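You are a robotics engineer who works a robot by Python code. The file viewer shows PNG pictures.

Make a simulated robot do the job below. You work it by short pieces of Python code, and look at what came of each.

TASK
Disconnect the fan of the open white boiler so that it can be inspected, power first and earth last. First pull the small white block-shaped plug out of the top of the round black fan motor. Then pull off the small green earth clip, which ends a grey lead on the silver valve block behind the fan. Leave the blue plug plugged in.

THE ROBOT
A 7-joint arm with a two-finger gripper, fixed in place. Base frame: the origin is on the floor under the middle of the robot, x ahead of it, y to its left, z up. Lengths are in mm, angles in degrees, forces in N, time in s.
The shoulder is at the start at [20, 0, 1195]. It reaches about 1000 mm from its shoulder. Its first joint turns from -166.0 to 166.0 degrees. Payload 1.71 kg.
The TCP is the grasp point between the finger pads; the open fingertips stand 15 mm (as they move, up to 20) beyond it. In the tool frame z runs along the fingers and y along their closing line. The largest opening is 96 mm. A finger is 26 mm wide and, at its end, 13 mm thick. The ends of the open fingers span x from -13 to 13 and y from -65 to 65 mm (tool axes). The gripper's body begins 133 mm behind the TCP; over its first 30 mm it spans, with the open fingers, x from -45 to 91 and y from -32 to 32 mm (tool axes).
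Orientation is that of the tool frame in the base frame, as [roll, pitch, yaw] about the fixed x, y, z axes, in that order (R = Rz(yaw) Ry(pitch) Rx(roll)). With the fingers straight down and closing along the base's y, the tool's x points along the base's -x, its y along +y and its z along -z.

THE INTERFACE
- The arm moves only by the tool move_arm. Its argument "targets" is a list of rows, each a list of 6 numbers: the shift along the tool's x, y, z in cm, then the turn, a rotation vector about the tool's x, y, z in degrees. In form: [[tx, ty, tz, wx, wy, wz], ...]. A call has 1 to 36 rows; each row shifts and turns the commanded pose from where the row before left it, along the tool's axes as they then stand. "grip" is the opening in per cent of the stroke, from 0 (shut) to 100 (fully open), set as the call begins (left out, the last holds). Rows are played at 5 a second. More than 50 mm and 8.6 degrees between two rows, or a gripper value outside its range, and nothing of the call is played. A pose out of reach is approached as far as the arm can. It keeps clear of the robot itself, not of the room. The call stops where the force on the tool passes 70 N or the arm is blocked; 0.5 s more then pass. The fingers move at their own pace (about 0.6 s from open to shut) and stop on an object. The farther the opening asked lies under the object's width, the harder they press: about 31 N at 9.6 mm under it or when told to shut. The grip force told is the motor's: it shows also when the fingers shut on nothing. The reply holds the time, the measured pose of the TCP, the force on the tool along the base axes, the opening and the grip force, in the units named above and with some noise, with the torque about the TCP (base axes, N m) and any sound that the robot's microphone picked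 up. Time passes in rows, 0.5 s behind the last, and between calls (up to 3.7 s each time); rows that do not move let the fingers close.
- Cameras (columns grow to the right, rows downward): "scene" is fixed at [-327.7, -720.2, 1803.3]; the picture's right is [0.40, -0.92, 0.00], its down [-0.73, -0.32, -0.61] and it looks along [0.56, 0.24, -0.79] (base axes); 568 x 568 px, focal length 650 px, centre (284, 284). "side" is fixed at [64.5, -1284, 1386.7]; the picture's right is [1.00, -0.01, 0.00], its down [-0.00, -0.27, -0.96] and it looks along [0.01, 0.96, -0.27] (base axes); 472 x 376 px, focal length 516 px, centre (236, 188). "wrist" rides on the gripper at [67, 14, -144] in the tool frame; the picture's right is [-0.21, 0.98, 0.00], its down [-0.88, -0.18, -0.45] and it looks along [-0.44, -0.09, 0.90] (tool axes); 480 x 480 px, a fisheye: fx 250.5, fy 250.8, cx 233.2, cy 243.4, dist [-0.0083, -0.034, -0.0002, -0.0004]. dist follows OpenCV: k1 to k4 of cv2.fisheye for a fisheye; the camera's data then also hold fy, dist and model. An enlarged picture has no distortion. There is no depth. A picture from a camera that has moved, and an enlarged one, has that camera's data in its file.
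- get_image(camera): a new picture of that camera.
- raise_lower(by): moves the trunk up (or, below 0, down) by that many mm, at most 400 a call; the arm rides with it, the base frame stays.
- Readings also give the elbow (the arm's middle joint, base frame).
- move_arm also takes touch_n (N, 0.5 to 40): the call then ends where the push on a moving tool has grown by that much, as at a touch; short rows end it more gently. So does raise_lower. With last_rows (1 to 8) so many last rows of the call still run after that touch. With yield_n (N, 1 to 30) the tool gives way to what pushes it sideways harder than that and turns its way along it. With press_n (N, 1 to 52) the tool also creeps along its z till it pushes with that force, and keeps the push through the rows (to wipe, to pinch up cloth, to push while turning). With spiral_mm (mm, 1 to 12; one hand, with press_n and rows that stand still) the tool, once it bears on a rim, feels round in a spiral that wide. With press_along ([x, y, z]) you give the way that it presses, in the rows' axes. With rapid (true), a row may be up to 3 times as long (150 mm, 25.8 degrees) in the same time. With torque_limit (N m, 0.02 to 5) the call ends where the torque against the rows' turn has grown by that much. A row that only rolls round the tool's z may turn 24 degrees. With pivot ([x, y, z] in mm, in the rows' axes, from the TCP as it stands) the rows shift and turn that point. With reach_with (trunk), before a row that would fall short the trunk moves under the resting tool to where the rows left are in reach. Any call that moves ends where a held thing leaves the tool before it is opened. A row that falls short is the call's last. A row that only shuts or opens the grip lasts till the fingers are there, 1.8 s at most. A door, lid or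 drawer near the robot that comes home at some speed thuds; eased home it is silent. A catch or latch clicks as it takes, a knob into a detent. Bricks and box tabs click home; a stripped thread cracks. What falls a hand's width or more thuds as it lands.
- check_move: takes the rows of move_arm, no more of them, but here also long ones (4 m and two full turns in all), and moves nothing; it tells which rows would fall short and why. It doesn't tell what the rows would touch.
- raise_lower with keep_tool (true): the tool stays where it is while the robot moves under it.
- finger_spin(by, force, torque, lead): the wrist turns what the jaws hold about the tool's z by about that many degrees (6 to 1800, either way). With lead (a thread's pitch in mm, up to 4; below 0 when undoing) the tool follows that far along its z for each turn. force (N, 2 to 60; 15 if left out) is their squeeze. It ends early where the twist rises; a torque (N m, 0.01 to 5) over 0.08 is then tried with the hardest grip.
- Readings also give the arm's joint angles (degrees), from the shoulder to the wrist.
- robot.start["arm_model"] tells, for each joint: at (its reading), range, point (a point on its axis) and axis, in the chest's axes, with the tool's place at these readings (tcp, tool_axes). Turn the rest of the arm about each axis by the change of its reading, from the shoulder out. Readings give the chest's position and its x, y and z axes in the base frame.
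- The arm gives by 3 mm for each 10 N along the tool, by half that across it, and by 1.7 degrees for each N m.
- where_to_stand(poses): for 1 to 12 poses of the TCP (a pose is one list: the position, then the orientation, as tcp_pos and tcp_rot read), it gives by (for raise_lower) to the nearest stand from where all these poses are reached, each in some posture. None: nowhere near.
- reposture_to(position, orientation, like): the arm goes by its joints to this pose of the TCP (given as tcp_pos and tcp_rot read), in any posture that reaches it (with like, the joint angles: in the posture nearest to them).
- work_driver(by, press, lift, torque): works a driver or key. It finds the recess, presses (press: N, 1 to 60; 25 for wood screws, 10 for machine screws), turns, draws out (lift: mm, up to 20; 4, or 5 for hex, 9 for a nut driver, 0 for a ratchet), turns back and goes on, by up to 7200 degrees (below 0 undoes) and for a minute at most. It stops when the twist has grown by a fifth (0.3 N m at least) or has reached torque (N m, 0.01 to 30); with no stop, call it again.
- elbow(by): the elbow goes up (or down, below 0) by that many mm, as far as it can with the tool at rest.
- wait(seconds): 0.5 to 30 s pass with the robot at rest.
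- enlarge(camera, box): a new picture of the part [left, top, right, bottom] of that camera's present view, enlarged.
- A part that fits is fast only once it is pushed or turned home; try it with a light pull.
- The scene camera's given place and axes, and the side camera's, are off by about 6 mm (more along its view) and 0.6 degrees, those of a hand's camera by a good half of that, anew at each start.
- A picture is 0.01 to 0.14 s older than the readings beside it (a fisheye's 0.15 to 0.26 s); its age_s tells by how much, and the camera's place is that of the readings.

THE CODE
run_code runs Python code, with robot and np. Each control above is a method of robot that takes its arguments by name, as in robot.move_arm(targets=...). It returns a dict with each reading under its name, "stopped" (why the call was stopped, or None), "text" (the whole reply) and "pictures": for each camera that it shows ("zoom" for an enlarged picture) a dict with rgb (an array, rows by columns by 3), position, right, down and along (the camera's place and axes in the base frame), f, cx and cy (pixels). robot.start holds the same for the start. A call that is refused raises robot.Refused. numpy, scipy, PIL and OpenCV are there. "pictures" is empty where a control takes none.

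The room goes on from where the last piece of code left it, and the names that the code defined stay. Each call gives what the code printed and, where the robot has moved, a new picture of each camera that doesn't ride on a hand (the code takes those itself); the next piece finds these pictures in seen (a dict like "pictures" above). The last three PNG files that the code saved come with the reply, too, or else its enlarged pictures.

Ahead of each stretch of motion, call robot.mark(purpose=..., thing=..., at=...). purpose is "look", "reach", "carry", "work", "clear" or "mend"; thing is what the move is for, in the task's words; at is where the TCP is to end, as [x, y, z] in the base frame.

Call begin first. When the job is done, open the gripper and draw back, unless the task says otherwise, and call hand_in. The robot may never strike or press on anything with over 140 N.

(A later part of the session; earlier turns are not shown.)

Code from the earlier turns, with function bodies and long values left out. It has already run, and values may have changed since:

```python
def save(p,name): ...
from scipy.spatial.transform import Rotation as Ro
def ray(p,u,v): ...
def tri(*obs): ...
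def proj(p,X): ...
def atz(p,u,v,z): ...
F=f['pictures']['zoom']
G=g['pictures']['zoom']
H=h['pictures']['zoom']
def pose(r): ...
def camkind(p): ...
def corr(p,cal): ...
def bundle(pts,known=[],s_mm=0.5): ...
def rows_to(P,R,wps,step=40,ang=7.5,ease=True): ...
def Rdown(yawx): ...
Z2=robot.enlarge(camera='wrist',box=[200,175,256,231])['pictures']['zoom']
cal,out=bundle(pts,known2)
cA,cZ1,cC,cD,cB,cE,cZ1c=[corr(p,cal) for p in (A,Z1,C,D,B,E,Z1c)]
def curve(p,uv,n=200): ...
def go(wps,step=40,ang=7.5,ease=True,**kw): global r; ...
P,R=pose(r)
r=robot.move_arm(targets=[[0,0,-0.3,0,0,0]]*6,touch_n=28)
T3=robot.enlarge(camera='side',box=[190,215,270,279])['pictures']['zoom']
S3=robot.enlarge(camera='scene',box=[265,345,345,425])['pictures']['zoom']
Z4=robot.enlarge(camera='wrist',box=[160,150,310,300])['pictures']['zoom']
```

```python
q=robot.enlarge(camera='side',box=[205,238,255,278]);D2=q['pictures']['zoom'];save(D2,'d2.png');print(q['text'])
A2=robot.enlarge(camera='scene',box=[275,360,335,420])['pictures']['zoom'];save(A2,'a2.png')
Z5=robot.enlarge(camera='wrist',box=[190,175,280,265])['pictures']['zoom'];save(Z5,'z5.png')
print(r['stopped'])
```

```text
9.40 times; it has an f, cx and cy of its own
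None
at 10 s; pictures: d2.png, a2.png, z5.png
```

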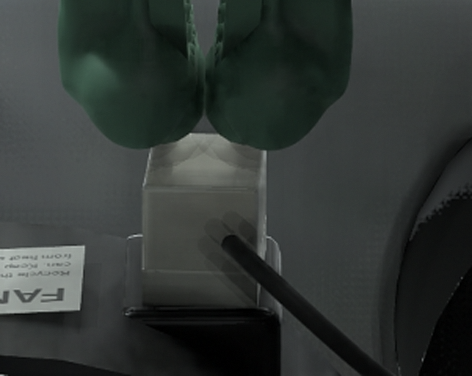

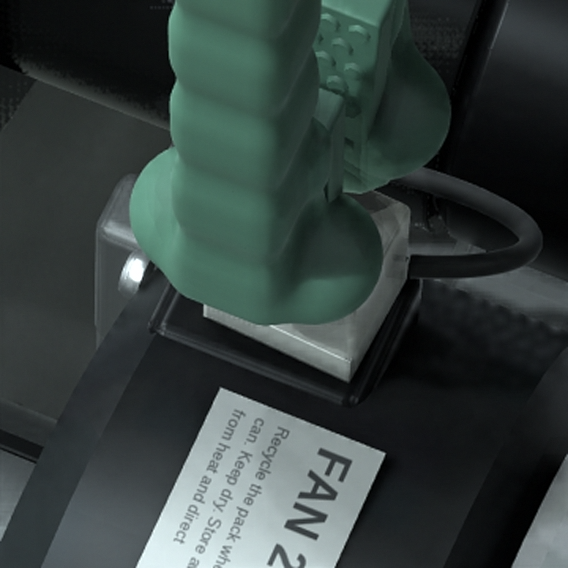

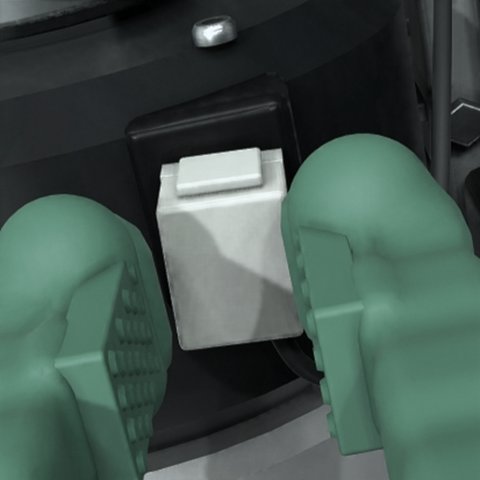

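```python
cZ5,cD2,cA2,cZ2=[corr(p,cal) for p in (Z5,D2,A2,Z2)]
cs=[atz(cZ5,*uv,1085.5) for uv in [(158,213),(286,198),(303,333),(178,350)]]
for c_ in cs: print(c_)
pc2=np.mean(cs,0);print('centre',pc2)
print(tri((cZ5,178,350),(cD2,143,186)),tri((cZ5,303,333),(cD2,259,188)),tri((cA2,349,381),(cD2,143,305)))
e1=(cs[1]-cs[0]+cs[2]-cs[3]);e2=(cs[0]-cs[3]+cs[1]-cs[2]);print(np.degrees(np.arctan2(e1[1],e1[0])),np.degrees(np.arctan2(e2[1],e2[0]))-90)
# motor top outline
for uv in [(100,180),(150,172),(200,168)]: print('edge +y',atz(cZ1,*uv,1067))
for uv in [(150,437),(200,425)]: print('edge -y',atz(cZ1,*uv,1067))
print('label',atz(cZ1,27,308,1068),atz(cZ1,158,282,1068),atz(cZ1,181,371,1068))
print('socket',[atz(cZ2,*uv,1065.5) for uv in [(118,150),(313,105),(357,330)]])
print('motor screws',tri((cZ1,225,157),(corr(F,cal),364,350)),tri((cZ1,305,120),(corr(F,cal),389,379)))
print('hub',atz(cZ1,100,100,1035))
# posts near clip
print('post1',tri((cB,324,200),(cE,335,278),(cZ1c,286,225)))
print('post2',tri((cB,380,280),(cE,240,357),(cZ1c,258,266)))
print('screw by clip',tri((cB,268,268),(cE,222,318)))
print('clip bottom',tri((cB,257,277),(cE,172,249)),'seam',tri((cB,259,270),(cE,170,213)))
```

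```text
[  50.8 -563.9 1085.5]
[  68.2 -565.2 1085.5]
[  66.9 -585.4 1085.5]
[  48.9 -584.5 1085.5]
centre [  58.7 -574.8 1085.5]
(array([  49.4, -584.6, 1085.2]), array([0.5, 0.5])) (array([  67.3, -585.6, 1085.2]), array([0.5, 0.5])) (array([  49.9, -584.2, 1065.1]), array([0.1, 0.1]))
-3.700726982761823 -4.477811923109698
edge +y [  33.2 -543.7 1067. ]
edge +y [  45.  -544.4 1067. ]
edge +y [  56.6 -546.  1067. ]
edge -y [  26.9 -611.  1067. ]
edge -y [  40.6 -610.4 1067. ]
label [   6.9 -569.5 1068. ] [  40.1 -570.1 1068. ] [  39.8 -594.  1068. ]
socket [array([  46.6, -556.9, 1065.5]), array([  71.1, -556.7, 1065.5]), array([  70.6, -586.1, 1065.5])]
motor screws (array([  63.7, -548. , 1056.5]), array([2.1, 2.1])) (array([  85.2, -548.2, 1029. ]), array([2.7, 2.7]))
hub [  32.5 -529.4 1035. ]
post1 (array([  45.4, -765.8, 1050.6]), array([0.5, 0.4, 0.5]))
post2 (array([  32.5, -783.2, 1049.6]), array([0.3, 0.3, 0.2]))
screw by clip (array([  28.6, -759.4, 1040.3]), array([0.1, 0.1]))
clip bottom (array([  21.1, -757.1, 1050.1]), array([0.1, 0.1])) seam (array([  20.6, -756.6, 1055.6]), array([0.4, 0.4]))
at 10 s; pictures: none, as the robot has not moved
```

```python
robot.mark(purpose='mend',thing='small white plug',at=[58.8,-574.8,1089])
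P,R=pose(r)
Pm=np.array([58.8,-574.8,P[2]]);Rm=Rdown(86)
rows=rows_to(P,R,[(Pm,Rm)],ease=False)+rows_to(Pm,Rm,[(Pm+[0,0,-21.5],Rm)],step=6)
r=robot.move_arm(targets=rows,grip=34,touch_n=5);print(r['text'])
T3=robot.enlarge(camera='side',box=[190,215,270,279])['pictures']['zoom'];save(T3,'t3.png')
Z4=robot.enlarge(camera='wrist',box=[160,170,310,320])['pictures']['zoom'];save(Z4,'z4.png')
```

```text
time: 11.9
tcp_pos: [59.2, -573.7, 1088.6]
tcp_rot: [-180.0, 0.2, 86.1]
contact_force: [0.2, -0.9, 0.6]
moment: [0.0, 0.0, 0.02]
grip_width: 32.7
grasp_force: 0.1
joint angles: [71.7, 38.7, -26.2, 86.6, 19.9, 59.2, -9.3]
elbow: [88.6, -268.6, 1489.2]
joints allow a turn about the tool's z of: [210.0, -220.0]
trunk travel left (down, up): [-275.0, 111.0]
chest position: [19.5, -0.8, 1195.3]
chest axes: [[0.9999, 0.0001, -0.0164], [-0.0001, 1.0, 0.0], [0.0164, 0.0, 0.9999]]
at 12 s; pictures: scene, side, t3.png, z4.png
```

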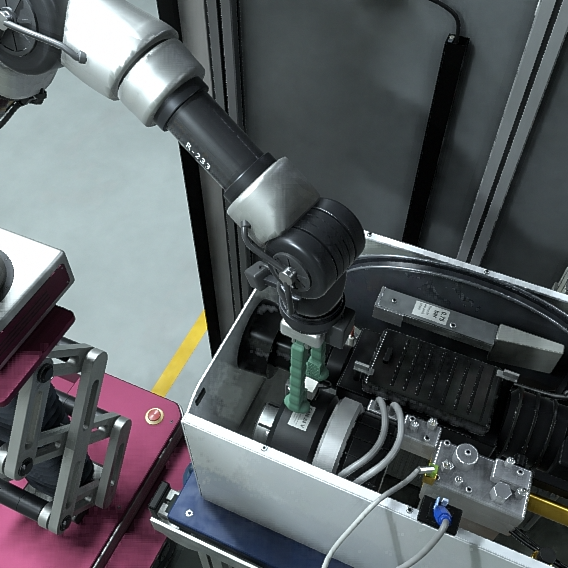

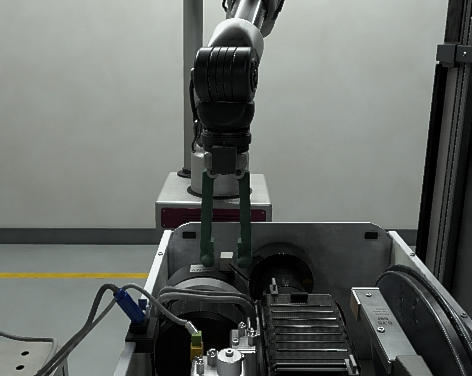

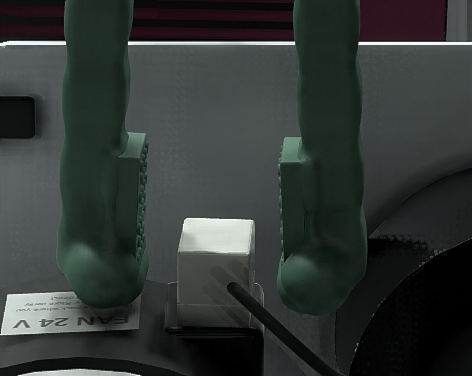

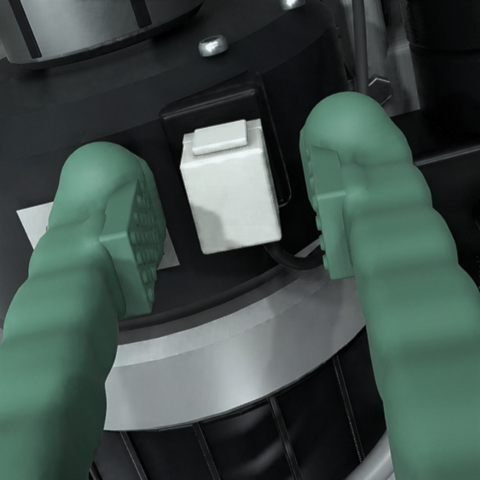

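```python
r=robot.move_arm(targets=[[0,0,0,0,0,0]],grip=0);print({k:r[k] for k in ('tcp_pos','contact_force','grip_width','grasp_force')})
Pg,Rg=pose(r)
if r['grip_width']>15:
    robot.mark(purpose='carry',thing='small white plug',at=[28,-570,1092])
    go([(Pg+[0,1.5,10],Rg)],step=5,ease=False,touch_n=6)
T3=robot.enlarge(camera='side',box=[190,215,270,279])['pictures']['zoom'];save(T3,'t3.png')
S3=robot.enlarge(camera='scene',box=[265,345,345,425])['pictures']['zoom'];save(S3,'s3.png')
Z4=robot.enlarge(camera='wrist',box=[160,150,310,300])['pictures']['zoom'];save(Z4,'z4.png')
```

```text
{'tcp_pos': [59.7, -574.1, 1088.4], 'contact_force': [-0.5, 0.3, 0.4], 'grip_width': 17.8, 'grasp_force': 31.1}
{'stopped': None, 'time': 13.4, 'tcp_pos': [58.2, -572.9, 1098.4], 'tcp_rot': [-180.0, 0.2, 86.1], 'contact_force': [-0.1, 0.3, 0.0], 'moment': [0.0, 0.01, 0.0], 'grip_width': 17.8, 'grasp_force': 30.7}
at 13 s; pictures: scene, side, t3.png, s3.png, z4.png
```

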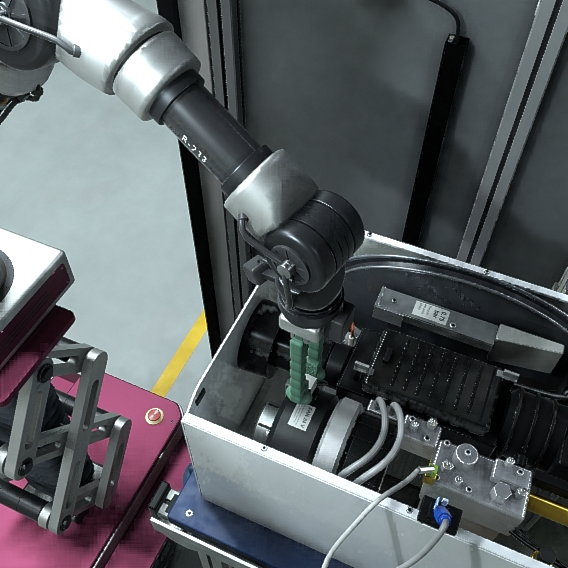

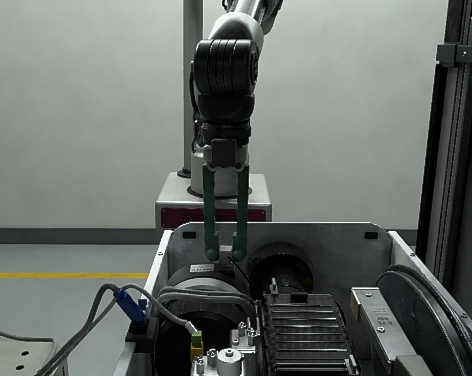

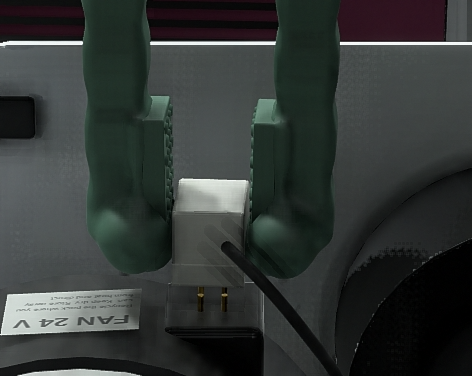

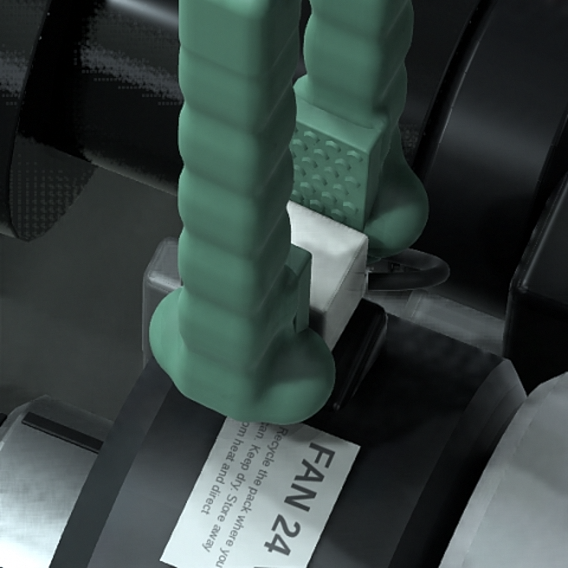

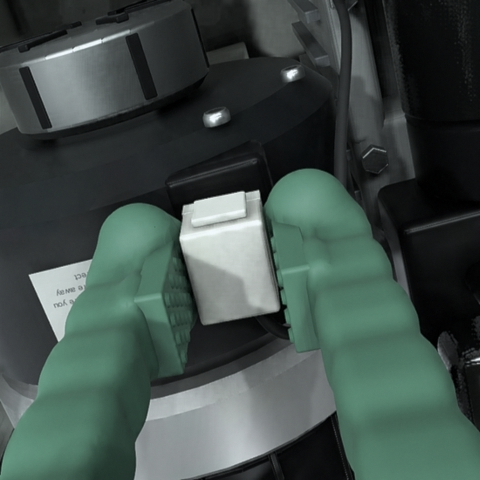

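```python
T4=robot.enlarge(camera='side',box=[195,230,275,310])['pictures']['zoom'];save(T4,'t4.png')
S4=robot.enlarge(camera='scene',box=[235,320,375,460])['pictures']['zoom'];save(S4,'s4.png')
Z6=robot.enlarge(camera='wrist',box=[150,70,350,270])['pictures']['zoom'];save(Z6,'z6.png')
```

```text
at 13 s; pictures: t4.png, s4.png, z6.png
```

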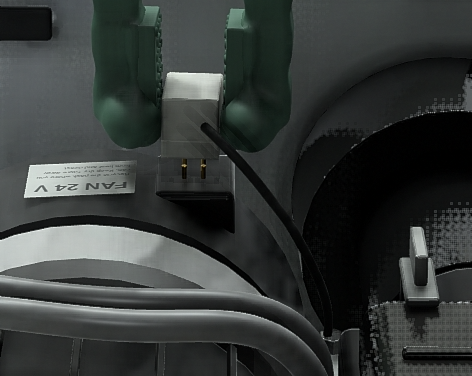

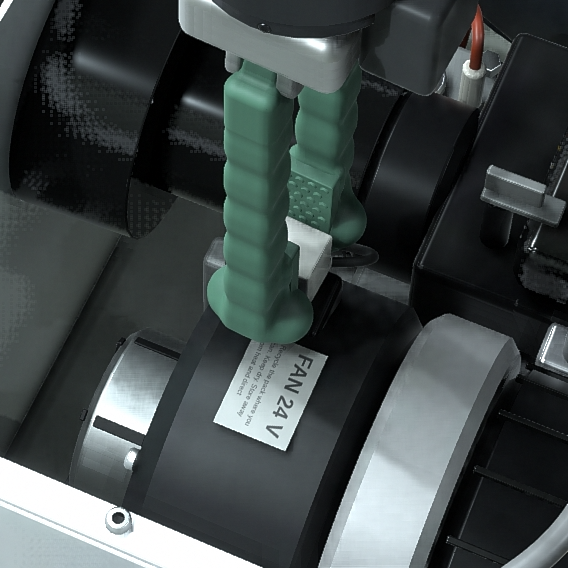

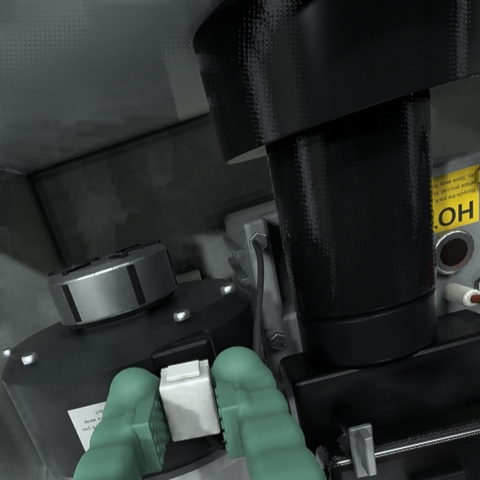

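```python
S5=robot.enlarge(camera='scene',box=[325,320,415,410])['pictures']['zoom'];save(S5,'s5.png')
Z7=robot.enlarge(camera='wrist',box=[250,195,380,325])['pictures']['zoom'];save(Z7,'z7.png')
T5=robot.enlarge(camera='side',box=[235,262,325,334])['pictures']['zoom'];save(T5,'t5.png')
cS4,cZ6,cT4=[corr(p,cal) for p in (S4,Z6,T4)]
print(tri((cS4,418,268),(cZ6,283,360)))
print(tri((cS4,489,168),(cZ6,367,427),(cT4,418,228)))
```

```text
(array([ 106.1, -596.9, 1014.3]), array([5.3, 5.3]))
(array([ 125.8, -614.3, 1066.3]), array([1.1, 1.1, 0.5]))
at 13 s; pictures: s5.png, z7.png, t5.png
```

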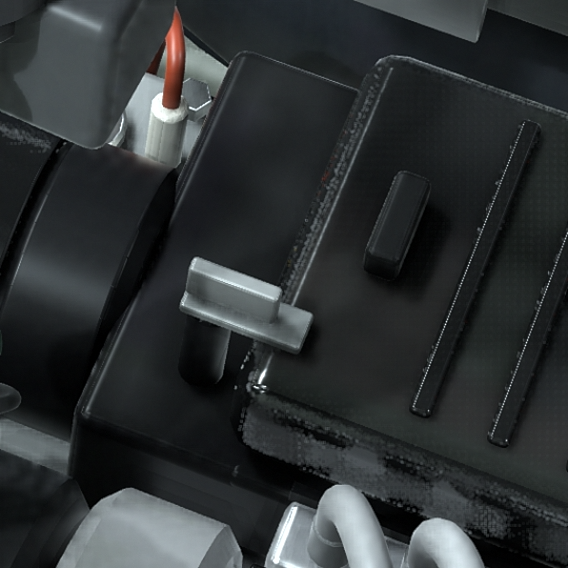

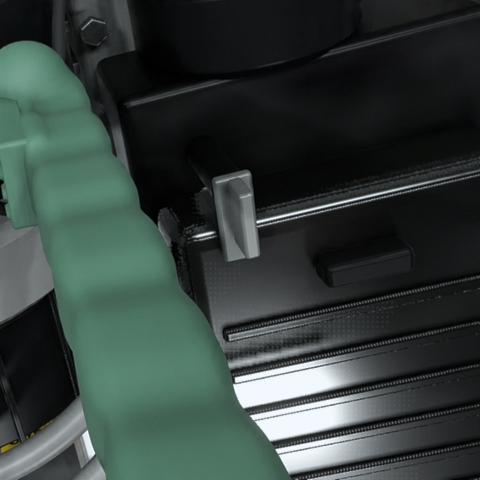

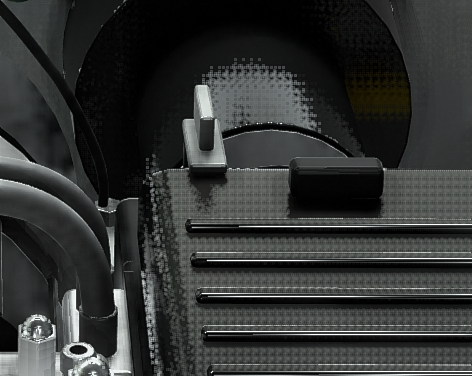

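```python
cS5,cZ7,cT5=[corr(p,cal) for p in (S5,Z7,T5)]
X,e=tri((cS5,86,415),(cZ7,123,105));print('ledge corner',X,e);zl=X[2]
print('ledge far corner',atz(cS5,243,53,zl),atz(cZ7,470,14,zl))
print('post base',tri((cS5,202,368),(cZ7,203,153)))
print('cover corner',tri((cS5,260,388),(cZ7,188,236),(cT5,162,172)))
print('latch',tri((cS5,193,259),(cZ7,230,181),(cT5,197,86)),tri((cS5,300,350),(cZ7,225,261),(cT5,190,166)))
print('block',tri((cS5,366,255),(cZ7,330,268),(cT5,292,160)))
print('tube end',atz(cZ7,250,72,zl),atz(cS5,150,260,zl))
print('side far lead',proj(cT5,[104.7,-535,989]),proj(cT5,X))
```

```text
ledge corner [ 104.1 -602.4 1027.8] [0.1 0.1]
ledge far corner [ 207.2 -601.2 1027.8] [ 202.8 -601.8 1027.8]
post base (array([ 123.5, -622. , 1031.9]), array([0.5, 0.5]))
cover corner (array([ 112.4, -636.6, 1052.3]), array([0.7, 0.6, 1.2]))
latch (array([ 123.9, -614.5, 1067. ]), array([2.5, 2.5, 0.1])) (array([ 119.9, -642.8, 1058.4]), array([0.6, 0.6, 0.5]))
block (array([ 145.5, -648.7, 1063.2]), array([1.1, 1. , 0.5]))
tube end [ 141.5 -602.2 1027.8] [ 146.4 -601.3 1027.8]
side far lead [107.3 205. ] [118.2 196.2]
at 13 s; pictures: none, as the robot has not moved
```

```python
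robot.mark(purpose='carry',thing='small white plug',at=[25,-565,1092])
go([([44,-566,1100],Rdown(118)),([25,-565,1098.5],Rdown(148))],step=6,ang=7,touch_n=3.5)
T4=robot.enlarge(camera='side',box=[185,225,275,297])['pictures']['zoom'];save(T4,'t4.png')
S4=robot.enlarge(camera='scene',box=[255,340,355,440])['pictures']['zoom'];save(S4,'s4.png')
Z6=robot.enlarge(camera='wrist',box=[150,130,330,310])['pictures']['zoom'];save(Z6,'z6.png')
```

```text
{'stopped': None, 'time': 16.1, 'tcp_pos': [25.3, -565.3, 1097.5], 'tcp_rot': [179.9, 0.0, 148.1], 'contact_force': [0.5, 0.2, -0.5], 'moment': [0.02, 0.02, 0.02], 'grip_width': 17.8, 'grasp_force': 30.9}
at 16 s; pictures: scene, side, t4.png, s4.png, z6.png
```

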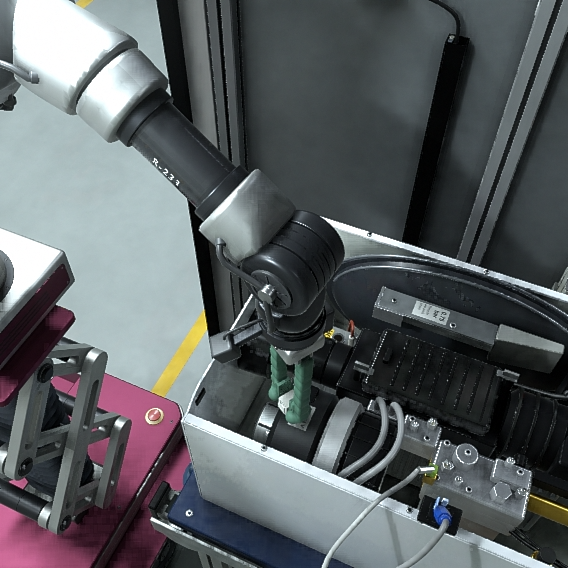

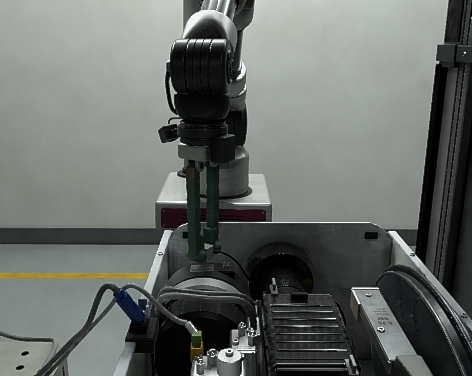

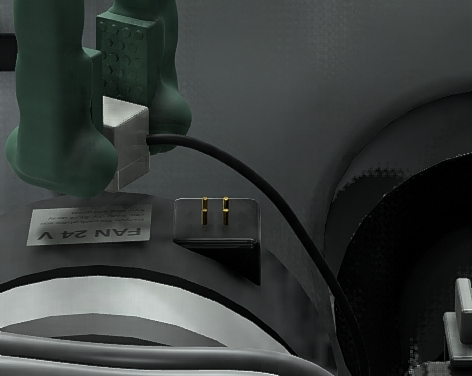

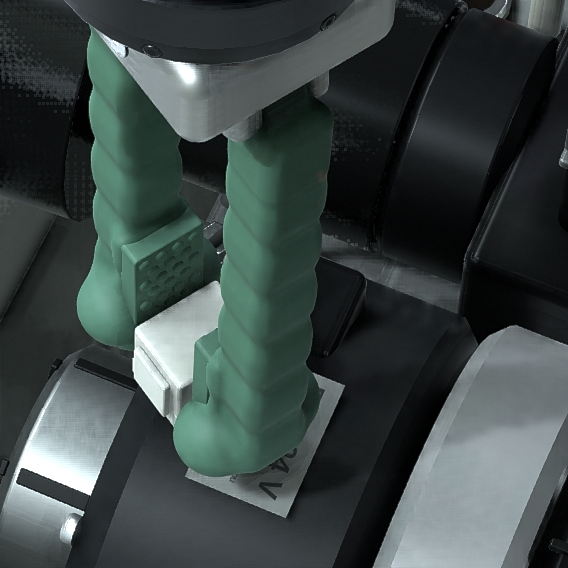

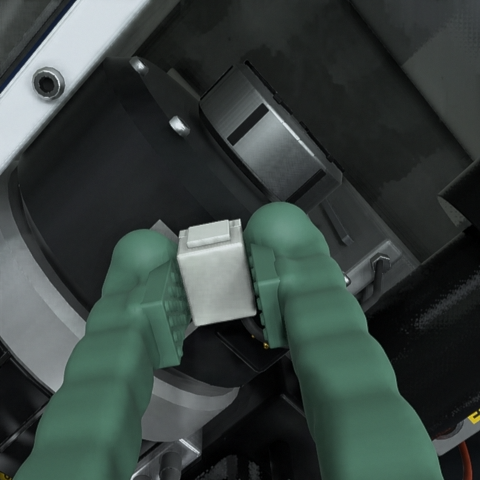

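```python
P,R=pose(r)
rows=rows_to(P,R,[([24,-568.5,1095],R)],ease=False)+[[0,0,0.15,0,0,0]]*5
r=robot.move_arm(targets=rows,touch_n=2.5);print(r['text'])
T4=robot.enlarge(camera='side',box=[180,235,250,291])['pictures']['zoom'];save(T4,'t4.png')
S4=robot.enlarge(camera='scene',box=[260,365,340,445])['pictures']['zoom'];save(S4,'s4.png')
```

```text
time: 18.0
tcp_pos: [23.0, -566.1, 1090.1]
tcp_rot: [180.0, 0.0, 148.0]
contact_force: [-0.4, -0.7, 0.7]
moment: [-0.04, -0.02, 0.0]
grip_width: 17.8
grasp_force: 31.0
joint angles: [84.2, 35.8, -11.7, 88.1, 9.3, 57.0, -66.8]
elbow: [39.3, -267.4, 1499.6]
joints allow a turn about the tool's z of: [270.0, -160.0]
trunk travel left (down, up): [-275.0, 111.0]
chest position: [19.6, -0.9, 1195.3]
chest axes: [[0.9999, 0.0, -0.0164], [0.0, 1.0, 0.0001], [0.0164, -0.0001, 0.9999]]
stopped in row 6: the force on the tool changed by as much as was asked; the commanded pose now lies on the row's line, as far along as the tool got
at 18 s; pictures: scene, side, t4.png, s4.png
```

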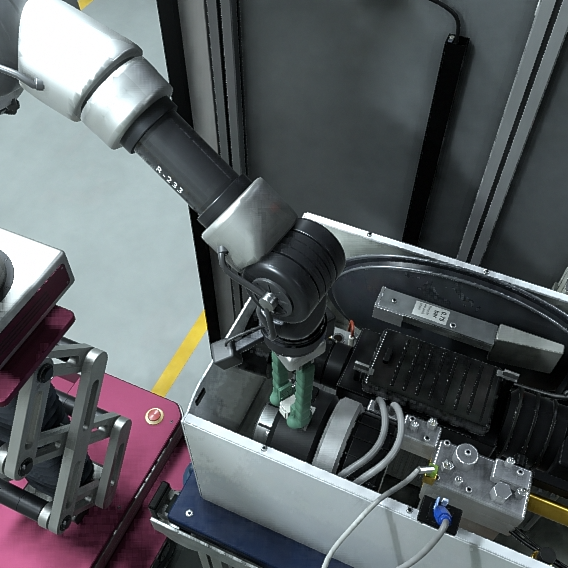

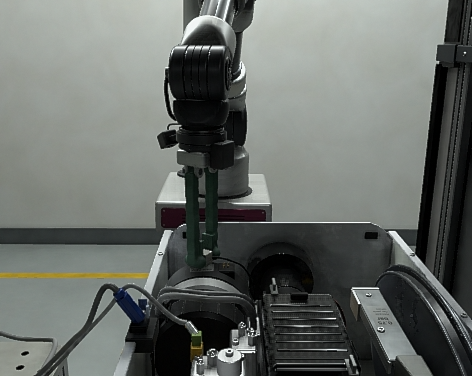

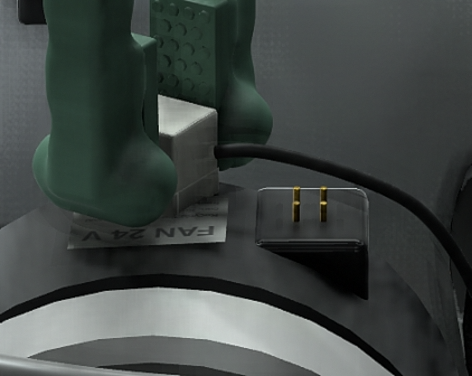

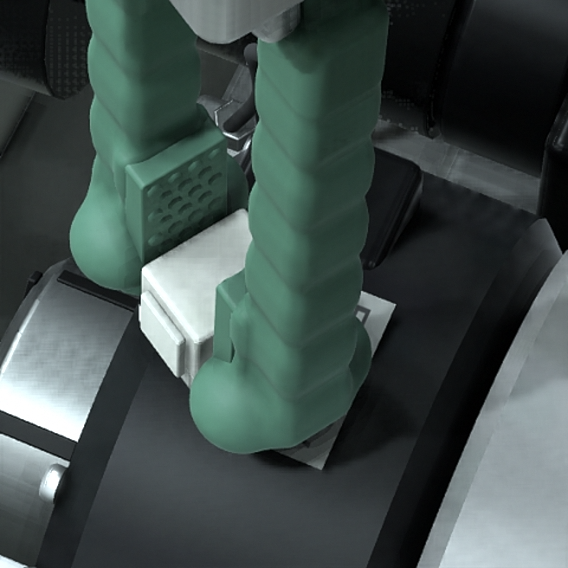

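```python
robot.mark(purpose='clear',thing='small white plug',at=[23,-566,1135])
r=robot.move_arm(targets=[[0,0,0,0,0,0]],grip=32);print({k:r[k] for k in ('tcp_pos','contact_force','grip_width','grasp_force')})
T4=robot.enlarge(camera='side',box=[180,235,250,291])['pictures']['zoom'];save(T4,'t4.png')
B2=robot.enlarge(camera='scene',box=[385,430,475,520])['pictures']['zoom'];save(B2,'b2.png')
Z6=robot.enlarge(camera='wrist',box=[150,150,330,330])['pictures']['zoom'];save(Z6,'z6.png')
cG,cH=corr(G,cal),corr(H,cal)
print('ferrule: end',tri((cB,175,233),(cE,135,62),(cZ1c,177,216)),'base',tri((cB,255,224),(cE,210,145),(cZ1c,224,231)))
ch=curve(cH,[(397,263),(370,255),(345,235),(320,207),(298,190),(280,184),(262,192),(240,222),(205,260),(170,295),(120,345),(95,372)])
for uv in [(355,275),(320,302),(280,333),(240,362),(200,400),(150,455),(110,505),(80,555)]:
    res=[tri((cG,*uv),(cH,*q)) for q in ch];e=np.array([x[1][0] for x in res]);i_=e.argmin()
    print(uv,res[i_][0],round(e[i_],1))
print('blue',tri((cG,437,425),(cH,250,197)),tri((cB,312,395),(cH,303,215)))
print('blk base',atz(cB,205,365,1088),atz(cB,400,440,1088))
```

```text
{'tcp_pos': [23.4, -566.3, 1089.8], 'contact_force': [0.1, 0.0, -0.9], 'grip_width': 30.6, 'grasp_force': 0.1}
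ferrule: end (array([  15.3, -735.8, 1067.8]), array([0.2, 1.1, 1.1])) base (array([  27.1, -751.4, 1062.8]), array([1. , 1. , 1.2]))
(355, 275) [  13.1 -735.  1067.7] 0.4
(320, 302) [  -2.2 -725.7 1066.9] 0.1
(280, 333) [ -29.  -715.3 1087.9] 0.0
(240, 362) [ -49.7 -705.4 1098.3] 0.1
(200, 400) [ -66.1 -696.5 1091.6] 0.1
(150, 455) [ -83.8 -685.9 1066.6] 0.1
(110, 505) [-100.3 -677.8 1045.8] 0.2
(80, 555) [-116.4 -673.2 1026.9] 0.1
blue (array([ -55.1, -774.9, 1128.4]), array([0.8, 0.8])) (array([ -30. , -771.1, 1116.4]), array([0.7, 0.7]))
blk base [ -20.2 -750.2 1088. ] [ -18.9 -793.1 1088. ]
at 19 s; pictures: scene, side, t4.png, b2.png, z6.png
```

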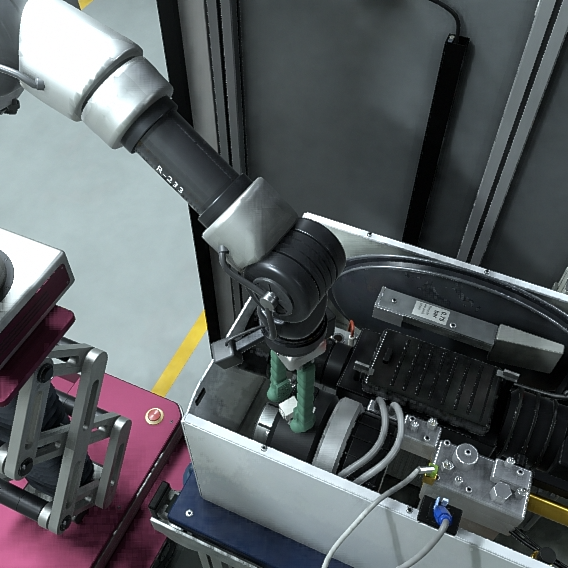

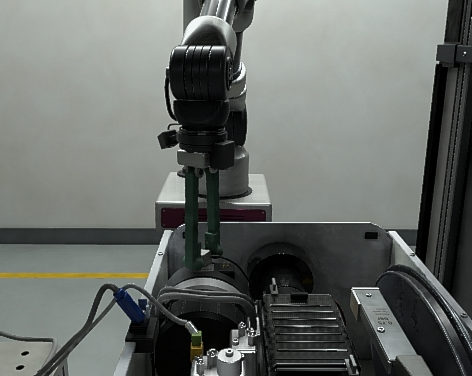

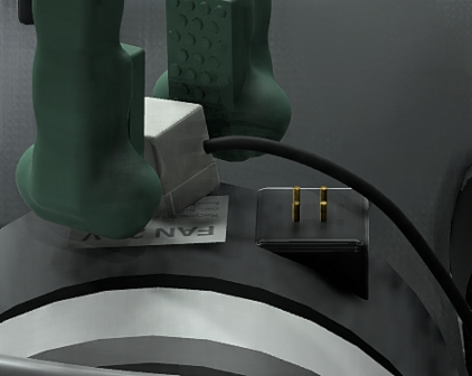

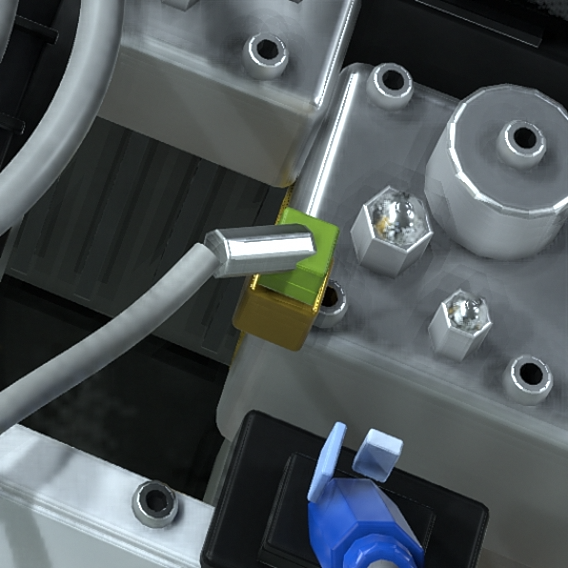

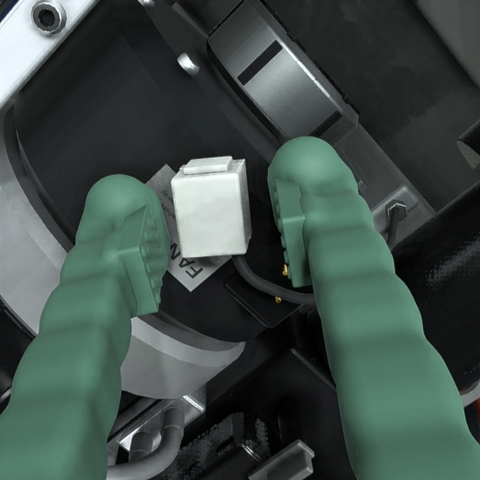

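```python
T4=robot.enlarge(camera='side',box=[175,235,245,291])['pictures']['zoom'];save(T4,'t4.png')
S4=robot.enlarge(camera='scene',box=[255,370,335,450])['pictures']['zoom'];save(S4,'s4.png')
Z6=robot.enlarge(camera='wrist',box=[160,170,300,310])['pictures']['zoom'];save(Z6,'z6.png')
```

```text
at 19 s; pictures: t4.png, s4.png, z6.png
```

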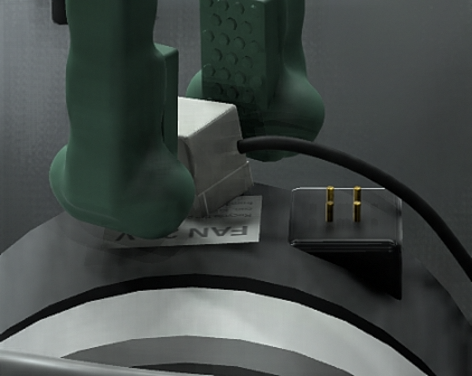

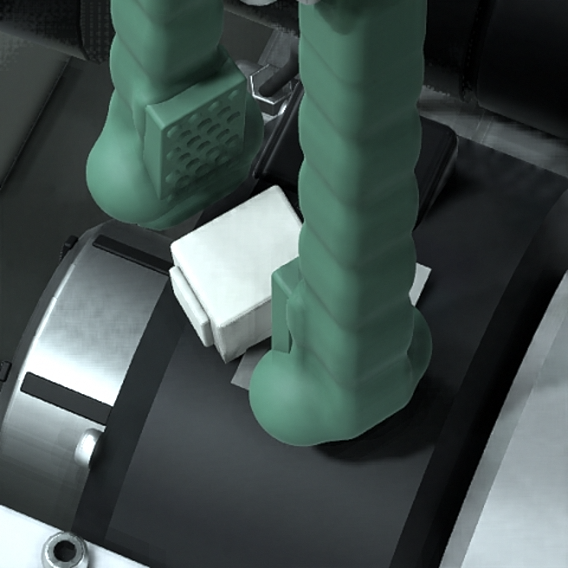

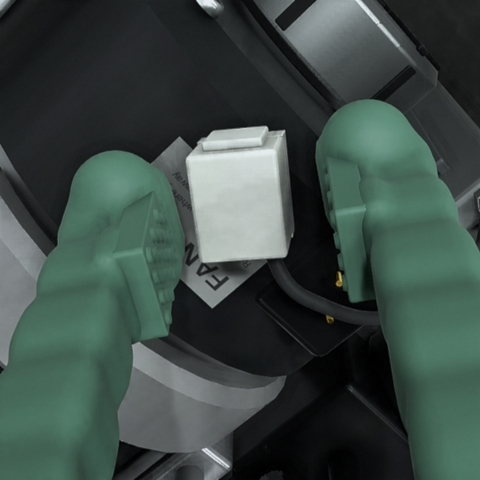

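```python
q=robot.wait(seconds=1.0)
T4=robot.enlarge(camera='side',box=[175,235,245,291])['pictures']['zoom'];save(T4,'t4.png')
S4=robot.enlarge(camera='scene',box=[255,370,335,450])['pictures']['zoom'];save(S4,'s4.png')
Z6=robot.enlarge(camera='wrist',box=[180,190,270,280])['pictures']['zoom'];save(Z6,'z6.png')
```

```text
at 20 s; pictures: scene, side, t4.png, s4.png, z6.png
```

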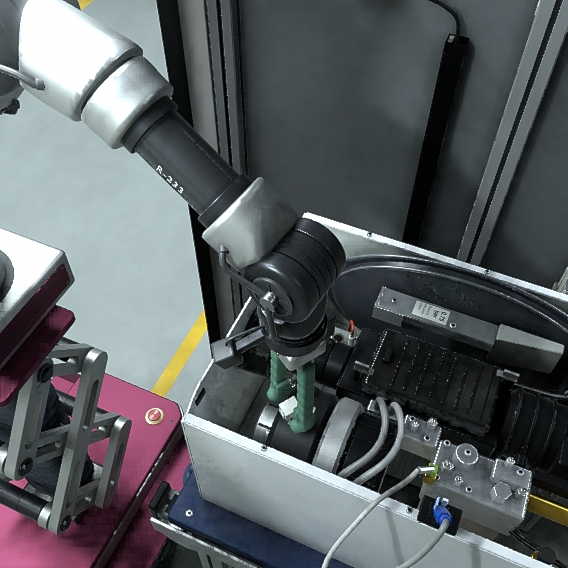

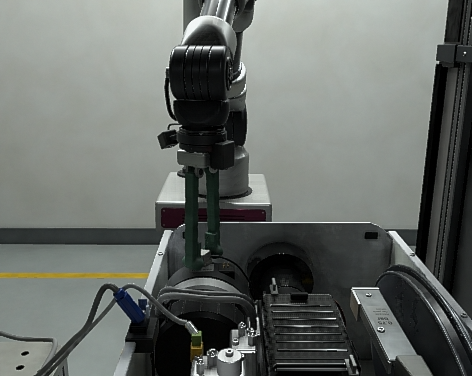

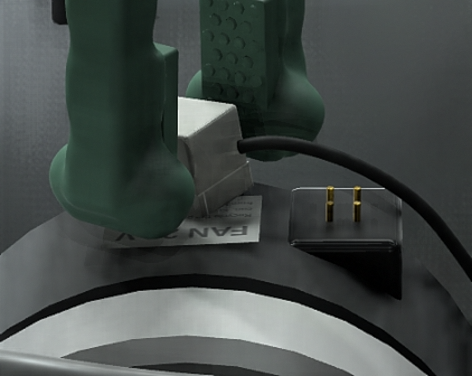

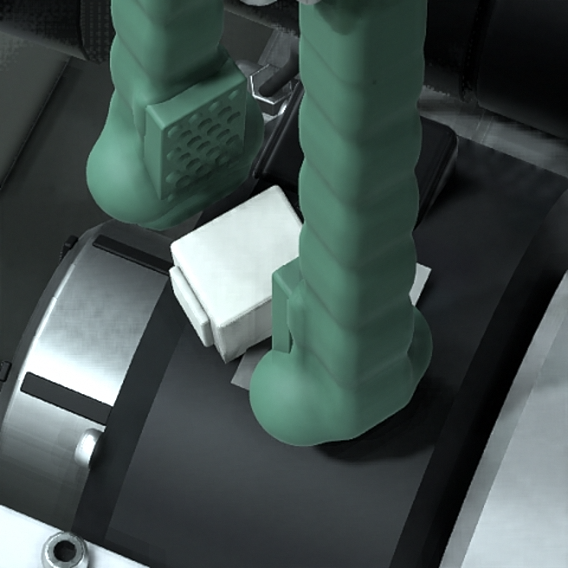

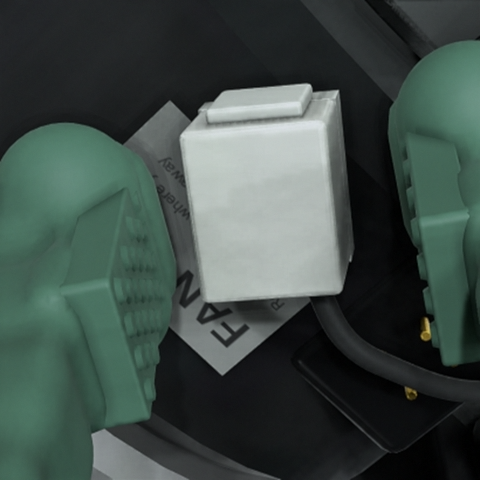

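```python
P,R=pose(r)
robot.mark(purpose='clear',thing='small white plug',at=[23,-567,1125])
Pa=np.array([23.2,-566.5,1122.]);Rc=Rdown(134);Pc=np.array([26.4,-750.8,1108.])
robot.mark(purpose='reach',thing='small green earth clip',at=list(Pc))
pathp=[(P+[0,0,6],R),(P+[0,0,19],R),([23.3,-570,1126],R),([23.6,-590,1137],Rdown(146.5)),([24.2,-625,1140],Rdown(144)),([24.9,-665,1140],Rdown(141)),([25.6,-703,1137],Rdown(138)),([26.1,-732,1129],Rdown(135.5)),([26.4,-747,1117],Rdown(134.3)),(Pc,Rc)]
rows=[];p_,R_=P,R
for w_ in pathp:
    rows+=rows_to(p_,R_,[w_],step=49,ease=False);p_,R_=np.array(w_[0],float),w_[1]
print(len(rows))
r=robot.move_arm(targets=rows);print(r['text'])
W2=robot.get_image(camera='wrist')['pictures']['wrist'];save(W2,'w2.png')
u,v=proj(corr(W2,cal),[26.4,-750.8,1063]);print(u,v)
Z8=robot.enlarge(camera='wrist',box=[int(u-45),int(v-45),int(u+45),int(v+45)])['pictures']['zoom'];save(Z8,'z8.png')
T6=robot.enlarge(camera='side',box=[145,280,255,368])['pictures']['zoom'];save(T6,'t6.png')
```

```text
10
time: 21.9
tcp_pos: [27.1, -718.9, 1129.5]
tcp_rot: [179.7, 0.0, 136.6]
contact_force: [0.1, 0.7, 0.8]
moment: [0.01, -0.02, -0.02]
grip_width: 30.6
grasp_force: 0.0
joint angles: [90.1, 70.0, -12.2, 12.0, 12.5, 98.6, -49.2]
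elbow: [13.1, -389.6, 1301.2]
out of reach, approached as far as the arm can: row 8 (row 8: the arm is stretched; short by 14.0 mm and 1.0 degrees)
joints allow a turn about the tool's z of: [220.0, -120.0]
trunk travel left (down, up): [-275.0, 111.0]
chest position: [19.9, -0.5, 1199.0]
chest axes: [[0.9999, 0.0, -0.0165], [0.0, 1.0, 0.0001], [0.0165, -0.0001, 0.9999]]
211.53428741887097 230.7971709221948
at 22 s; pictures: scene, side, w2.png, z8.png, t6.png
```

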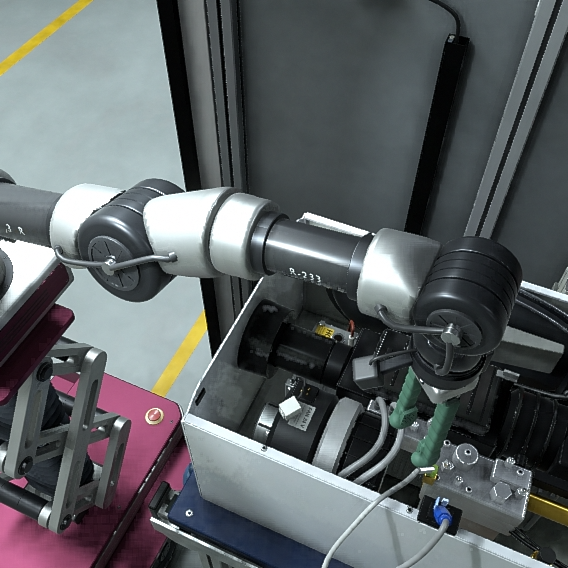

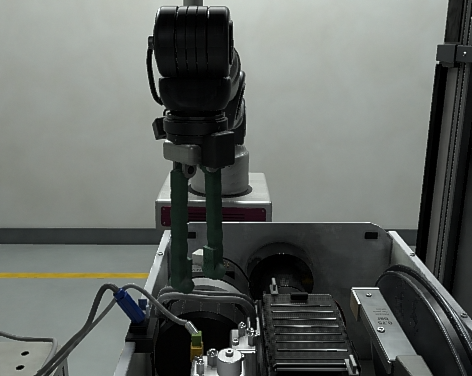

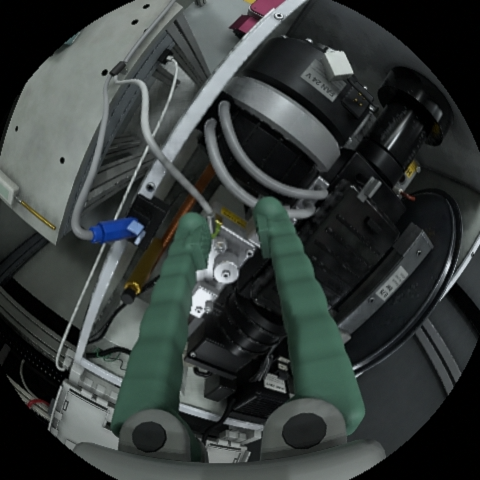

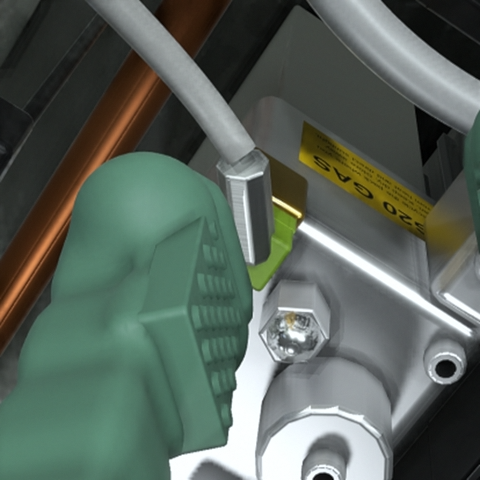

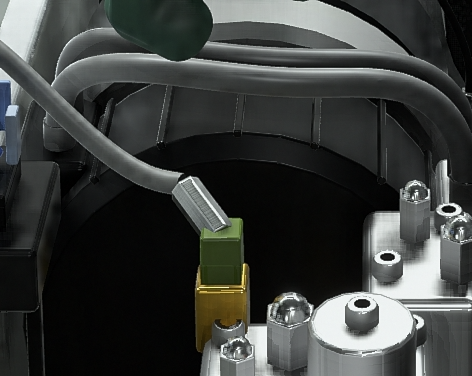

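```python
cZ8=corr(Z8,cal);cF=corr(F,cal)
for n in ('c++','c+-','c--','cyl','s3'): print(n,out[n],proj(cZ8,out[n]))
print('post1',proj(cZ8,[45.4,-765.8,1050.6]))
Z9=robot.enlarge(camera='wrist',box=[30,20,230,220])['pictures']['zoom'];save(Z9,'z9.png')
S6=robot.enlarge(camera='scene',box=[255,365,335,445])['pictures']['zoom'];save(S6,'s6.png')
T7=robot.enlarge(camera='side',box=[0,270,140,376])['pictures']['zoom'];save(T7,'t7.png')
def Rlean(yaw,th): return Rdown(yaw)@Ro.from_euler('y',-th,degrees=True).as_matrix()
P,R=pose(r)
for th in (10,14,18):
    Rt=Rlean(134,th);Gp=np.array([26.4,-750.8,1058.5])-11*Rt[:,2]
    print(th,Rt[:,2].round(2).tolist(),Gp)
    print(robot.check_move(targets=rows_to(P,R,[(Gp+[0,0,40],Rt),(Gp,Rt)],step=15))['text'])
```

```text
c++ [  31.7 -745.6 1063.2] [290.  241.7]
c+- [  31.8 -755.7 1063.4] [259.1 285.7]
c-- [  21.  -756.  1063.2] [206.6 254.6]
cyl [  64.2 -783.8 1062.1] [320.7 477.9]
s3 [  77.2 -758.5 1040.1] [445.6 363.1]
post1 [294.1 333.2]
10 [0.12, -0.12, -0.98] [  25.1 -749.4 1069.3]
every row is in reach
14 [0.17, -0.17, -0.97] [  24.6 -748.9 1069.2]
every row is in reach
18 [0.21, -0.22, -0.95] [  24.  -748.4 1069. ]
every row is in reach
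at 22 s; pictures: scene, side, z9.png, s6.png, t7.png
```

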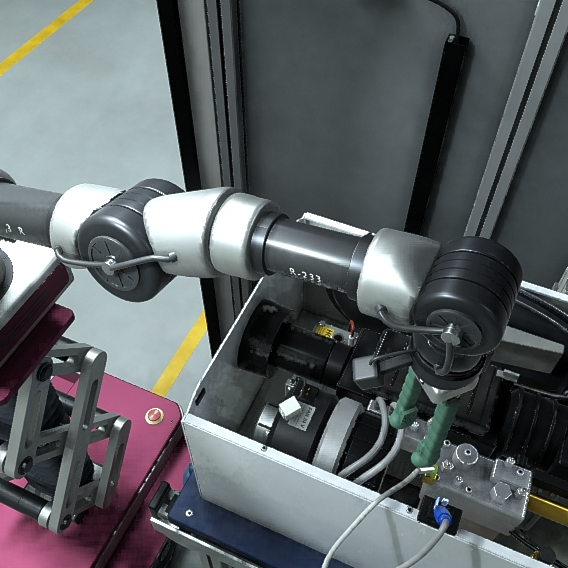

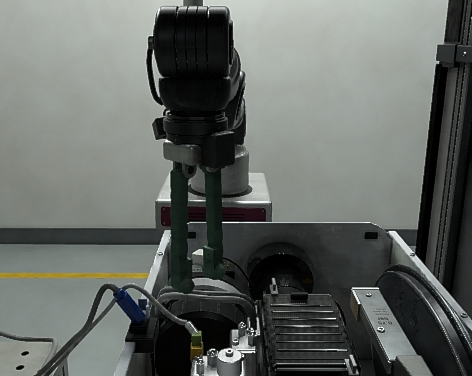

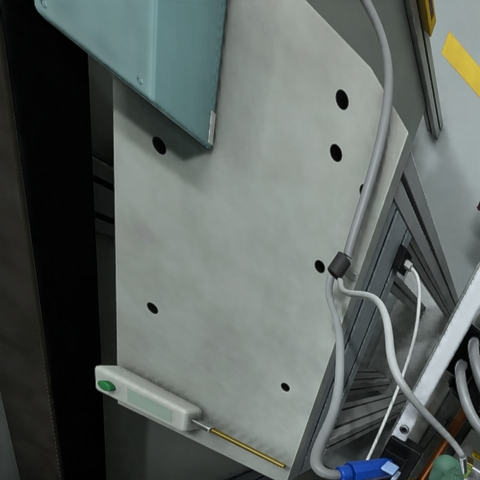

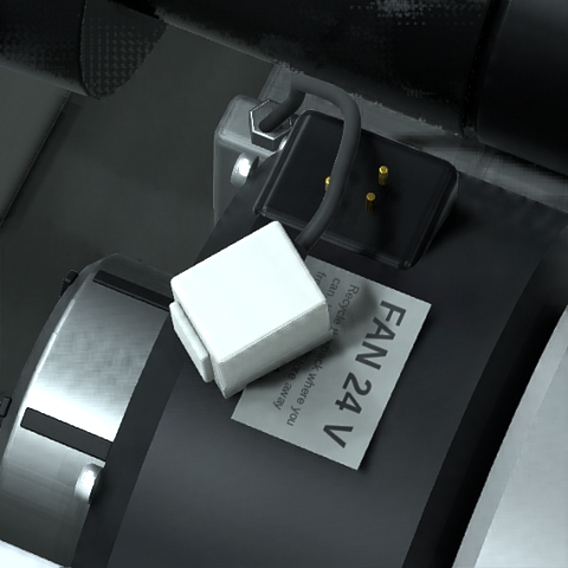

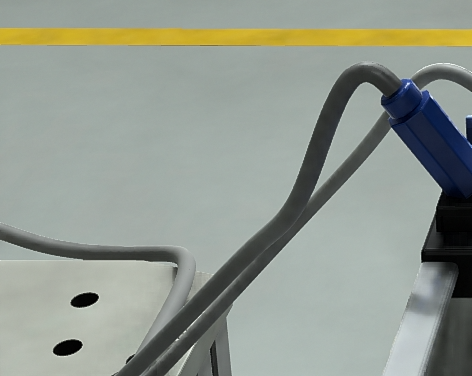

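```python
cZ9,cT7=corr(Z9,cal),corr(T7,cal)
print('holes',tri((cZ9,342,99),(cT7,85,299),(cF,306,31)),tri((cZ9,336,152),(cT7,67,347),(cF,281,53)))
print('anchor',tri((cZ9,340,265),(cF,212,120)))
Rt=Rlean(134,14);Gc=np.array([26.8,-751.3,1058.5]);Gp=Gc-11*Rt[:,2]
robot.mark(purpose='reach',thing='small green earth clip',at=[round(float(x),1) for x in Gp])
P,R=pose(r)
go([(Gp+[0,6,42],Rlean(134,12)),(Gp+[0,0,24],Rt)],step=14,ang=4)
Z8=robot.enlarge(camera='wrist',box=[175,175,295,295])['pictures']['zoom'];save(Z8,'z8.png')
T6=robot.enlarge(camera='side',box=[155,295,245,367])['pictures']['zoom'];save(T6,'t6.png')
S6=robot.enlarge(camera='scene',box=[385,420,475,510])['pictures']['zoom'];save(S6,'s6.png')
print(Gp,r['joint angles'])
```

```text
holes (array([-265.1, -545.2,  900.2]), array([2. , 1. , 1.1])) (array([-258.5, -582.8,  900.3]), array([1.9, 1.1, 0.9]))
anchor (array([-198.4, -669.4,  943.8]), array([1.5, 1.5]))
{'stopped': None, 'time': 23.8, 'tcp_pos': [24.0, -750.6, 1096.8], 'tcp_rot': [-179.7, 14.0, 134.1], 'contact_force': [-0.9, 0.2, 0.3], 'moment': [0.01, -0.01, 0.02], 'grip_width': 30.6, 'grasp_force': 0.1}
[  25.  -749.4 1069.2] [92.6, 59.9, -7.3, 39.8, 18.6, 71.9, -54.4]
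at 24 s; pictures: scene, side, z8.png, t6.png, s6.png
```

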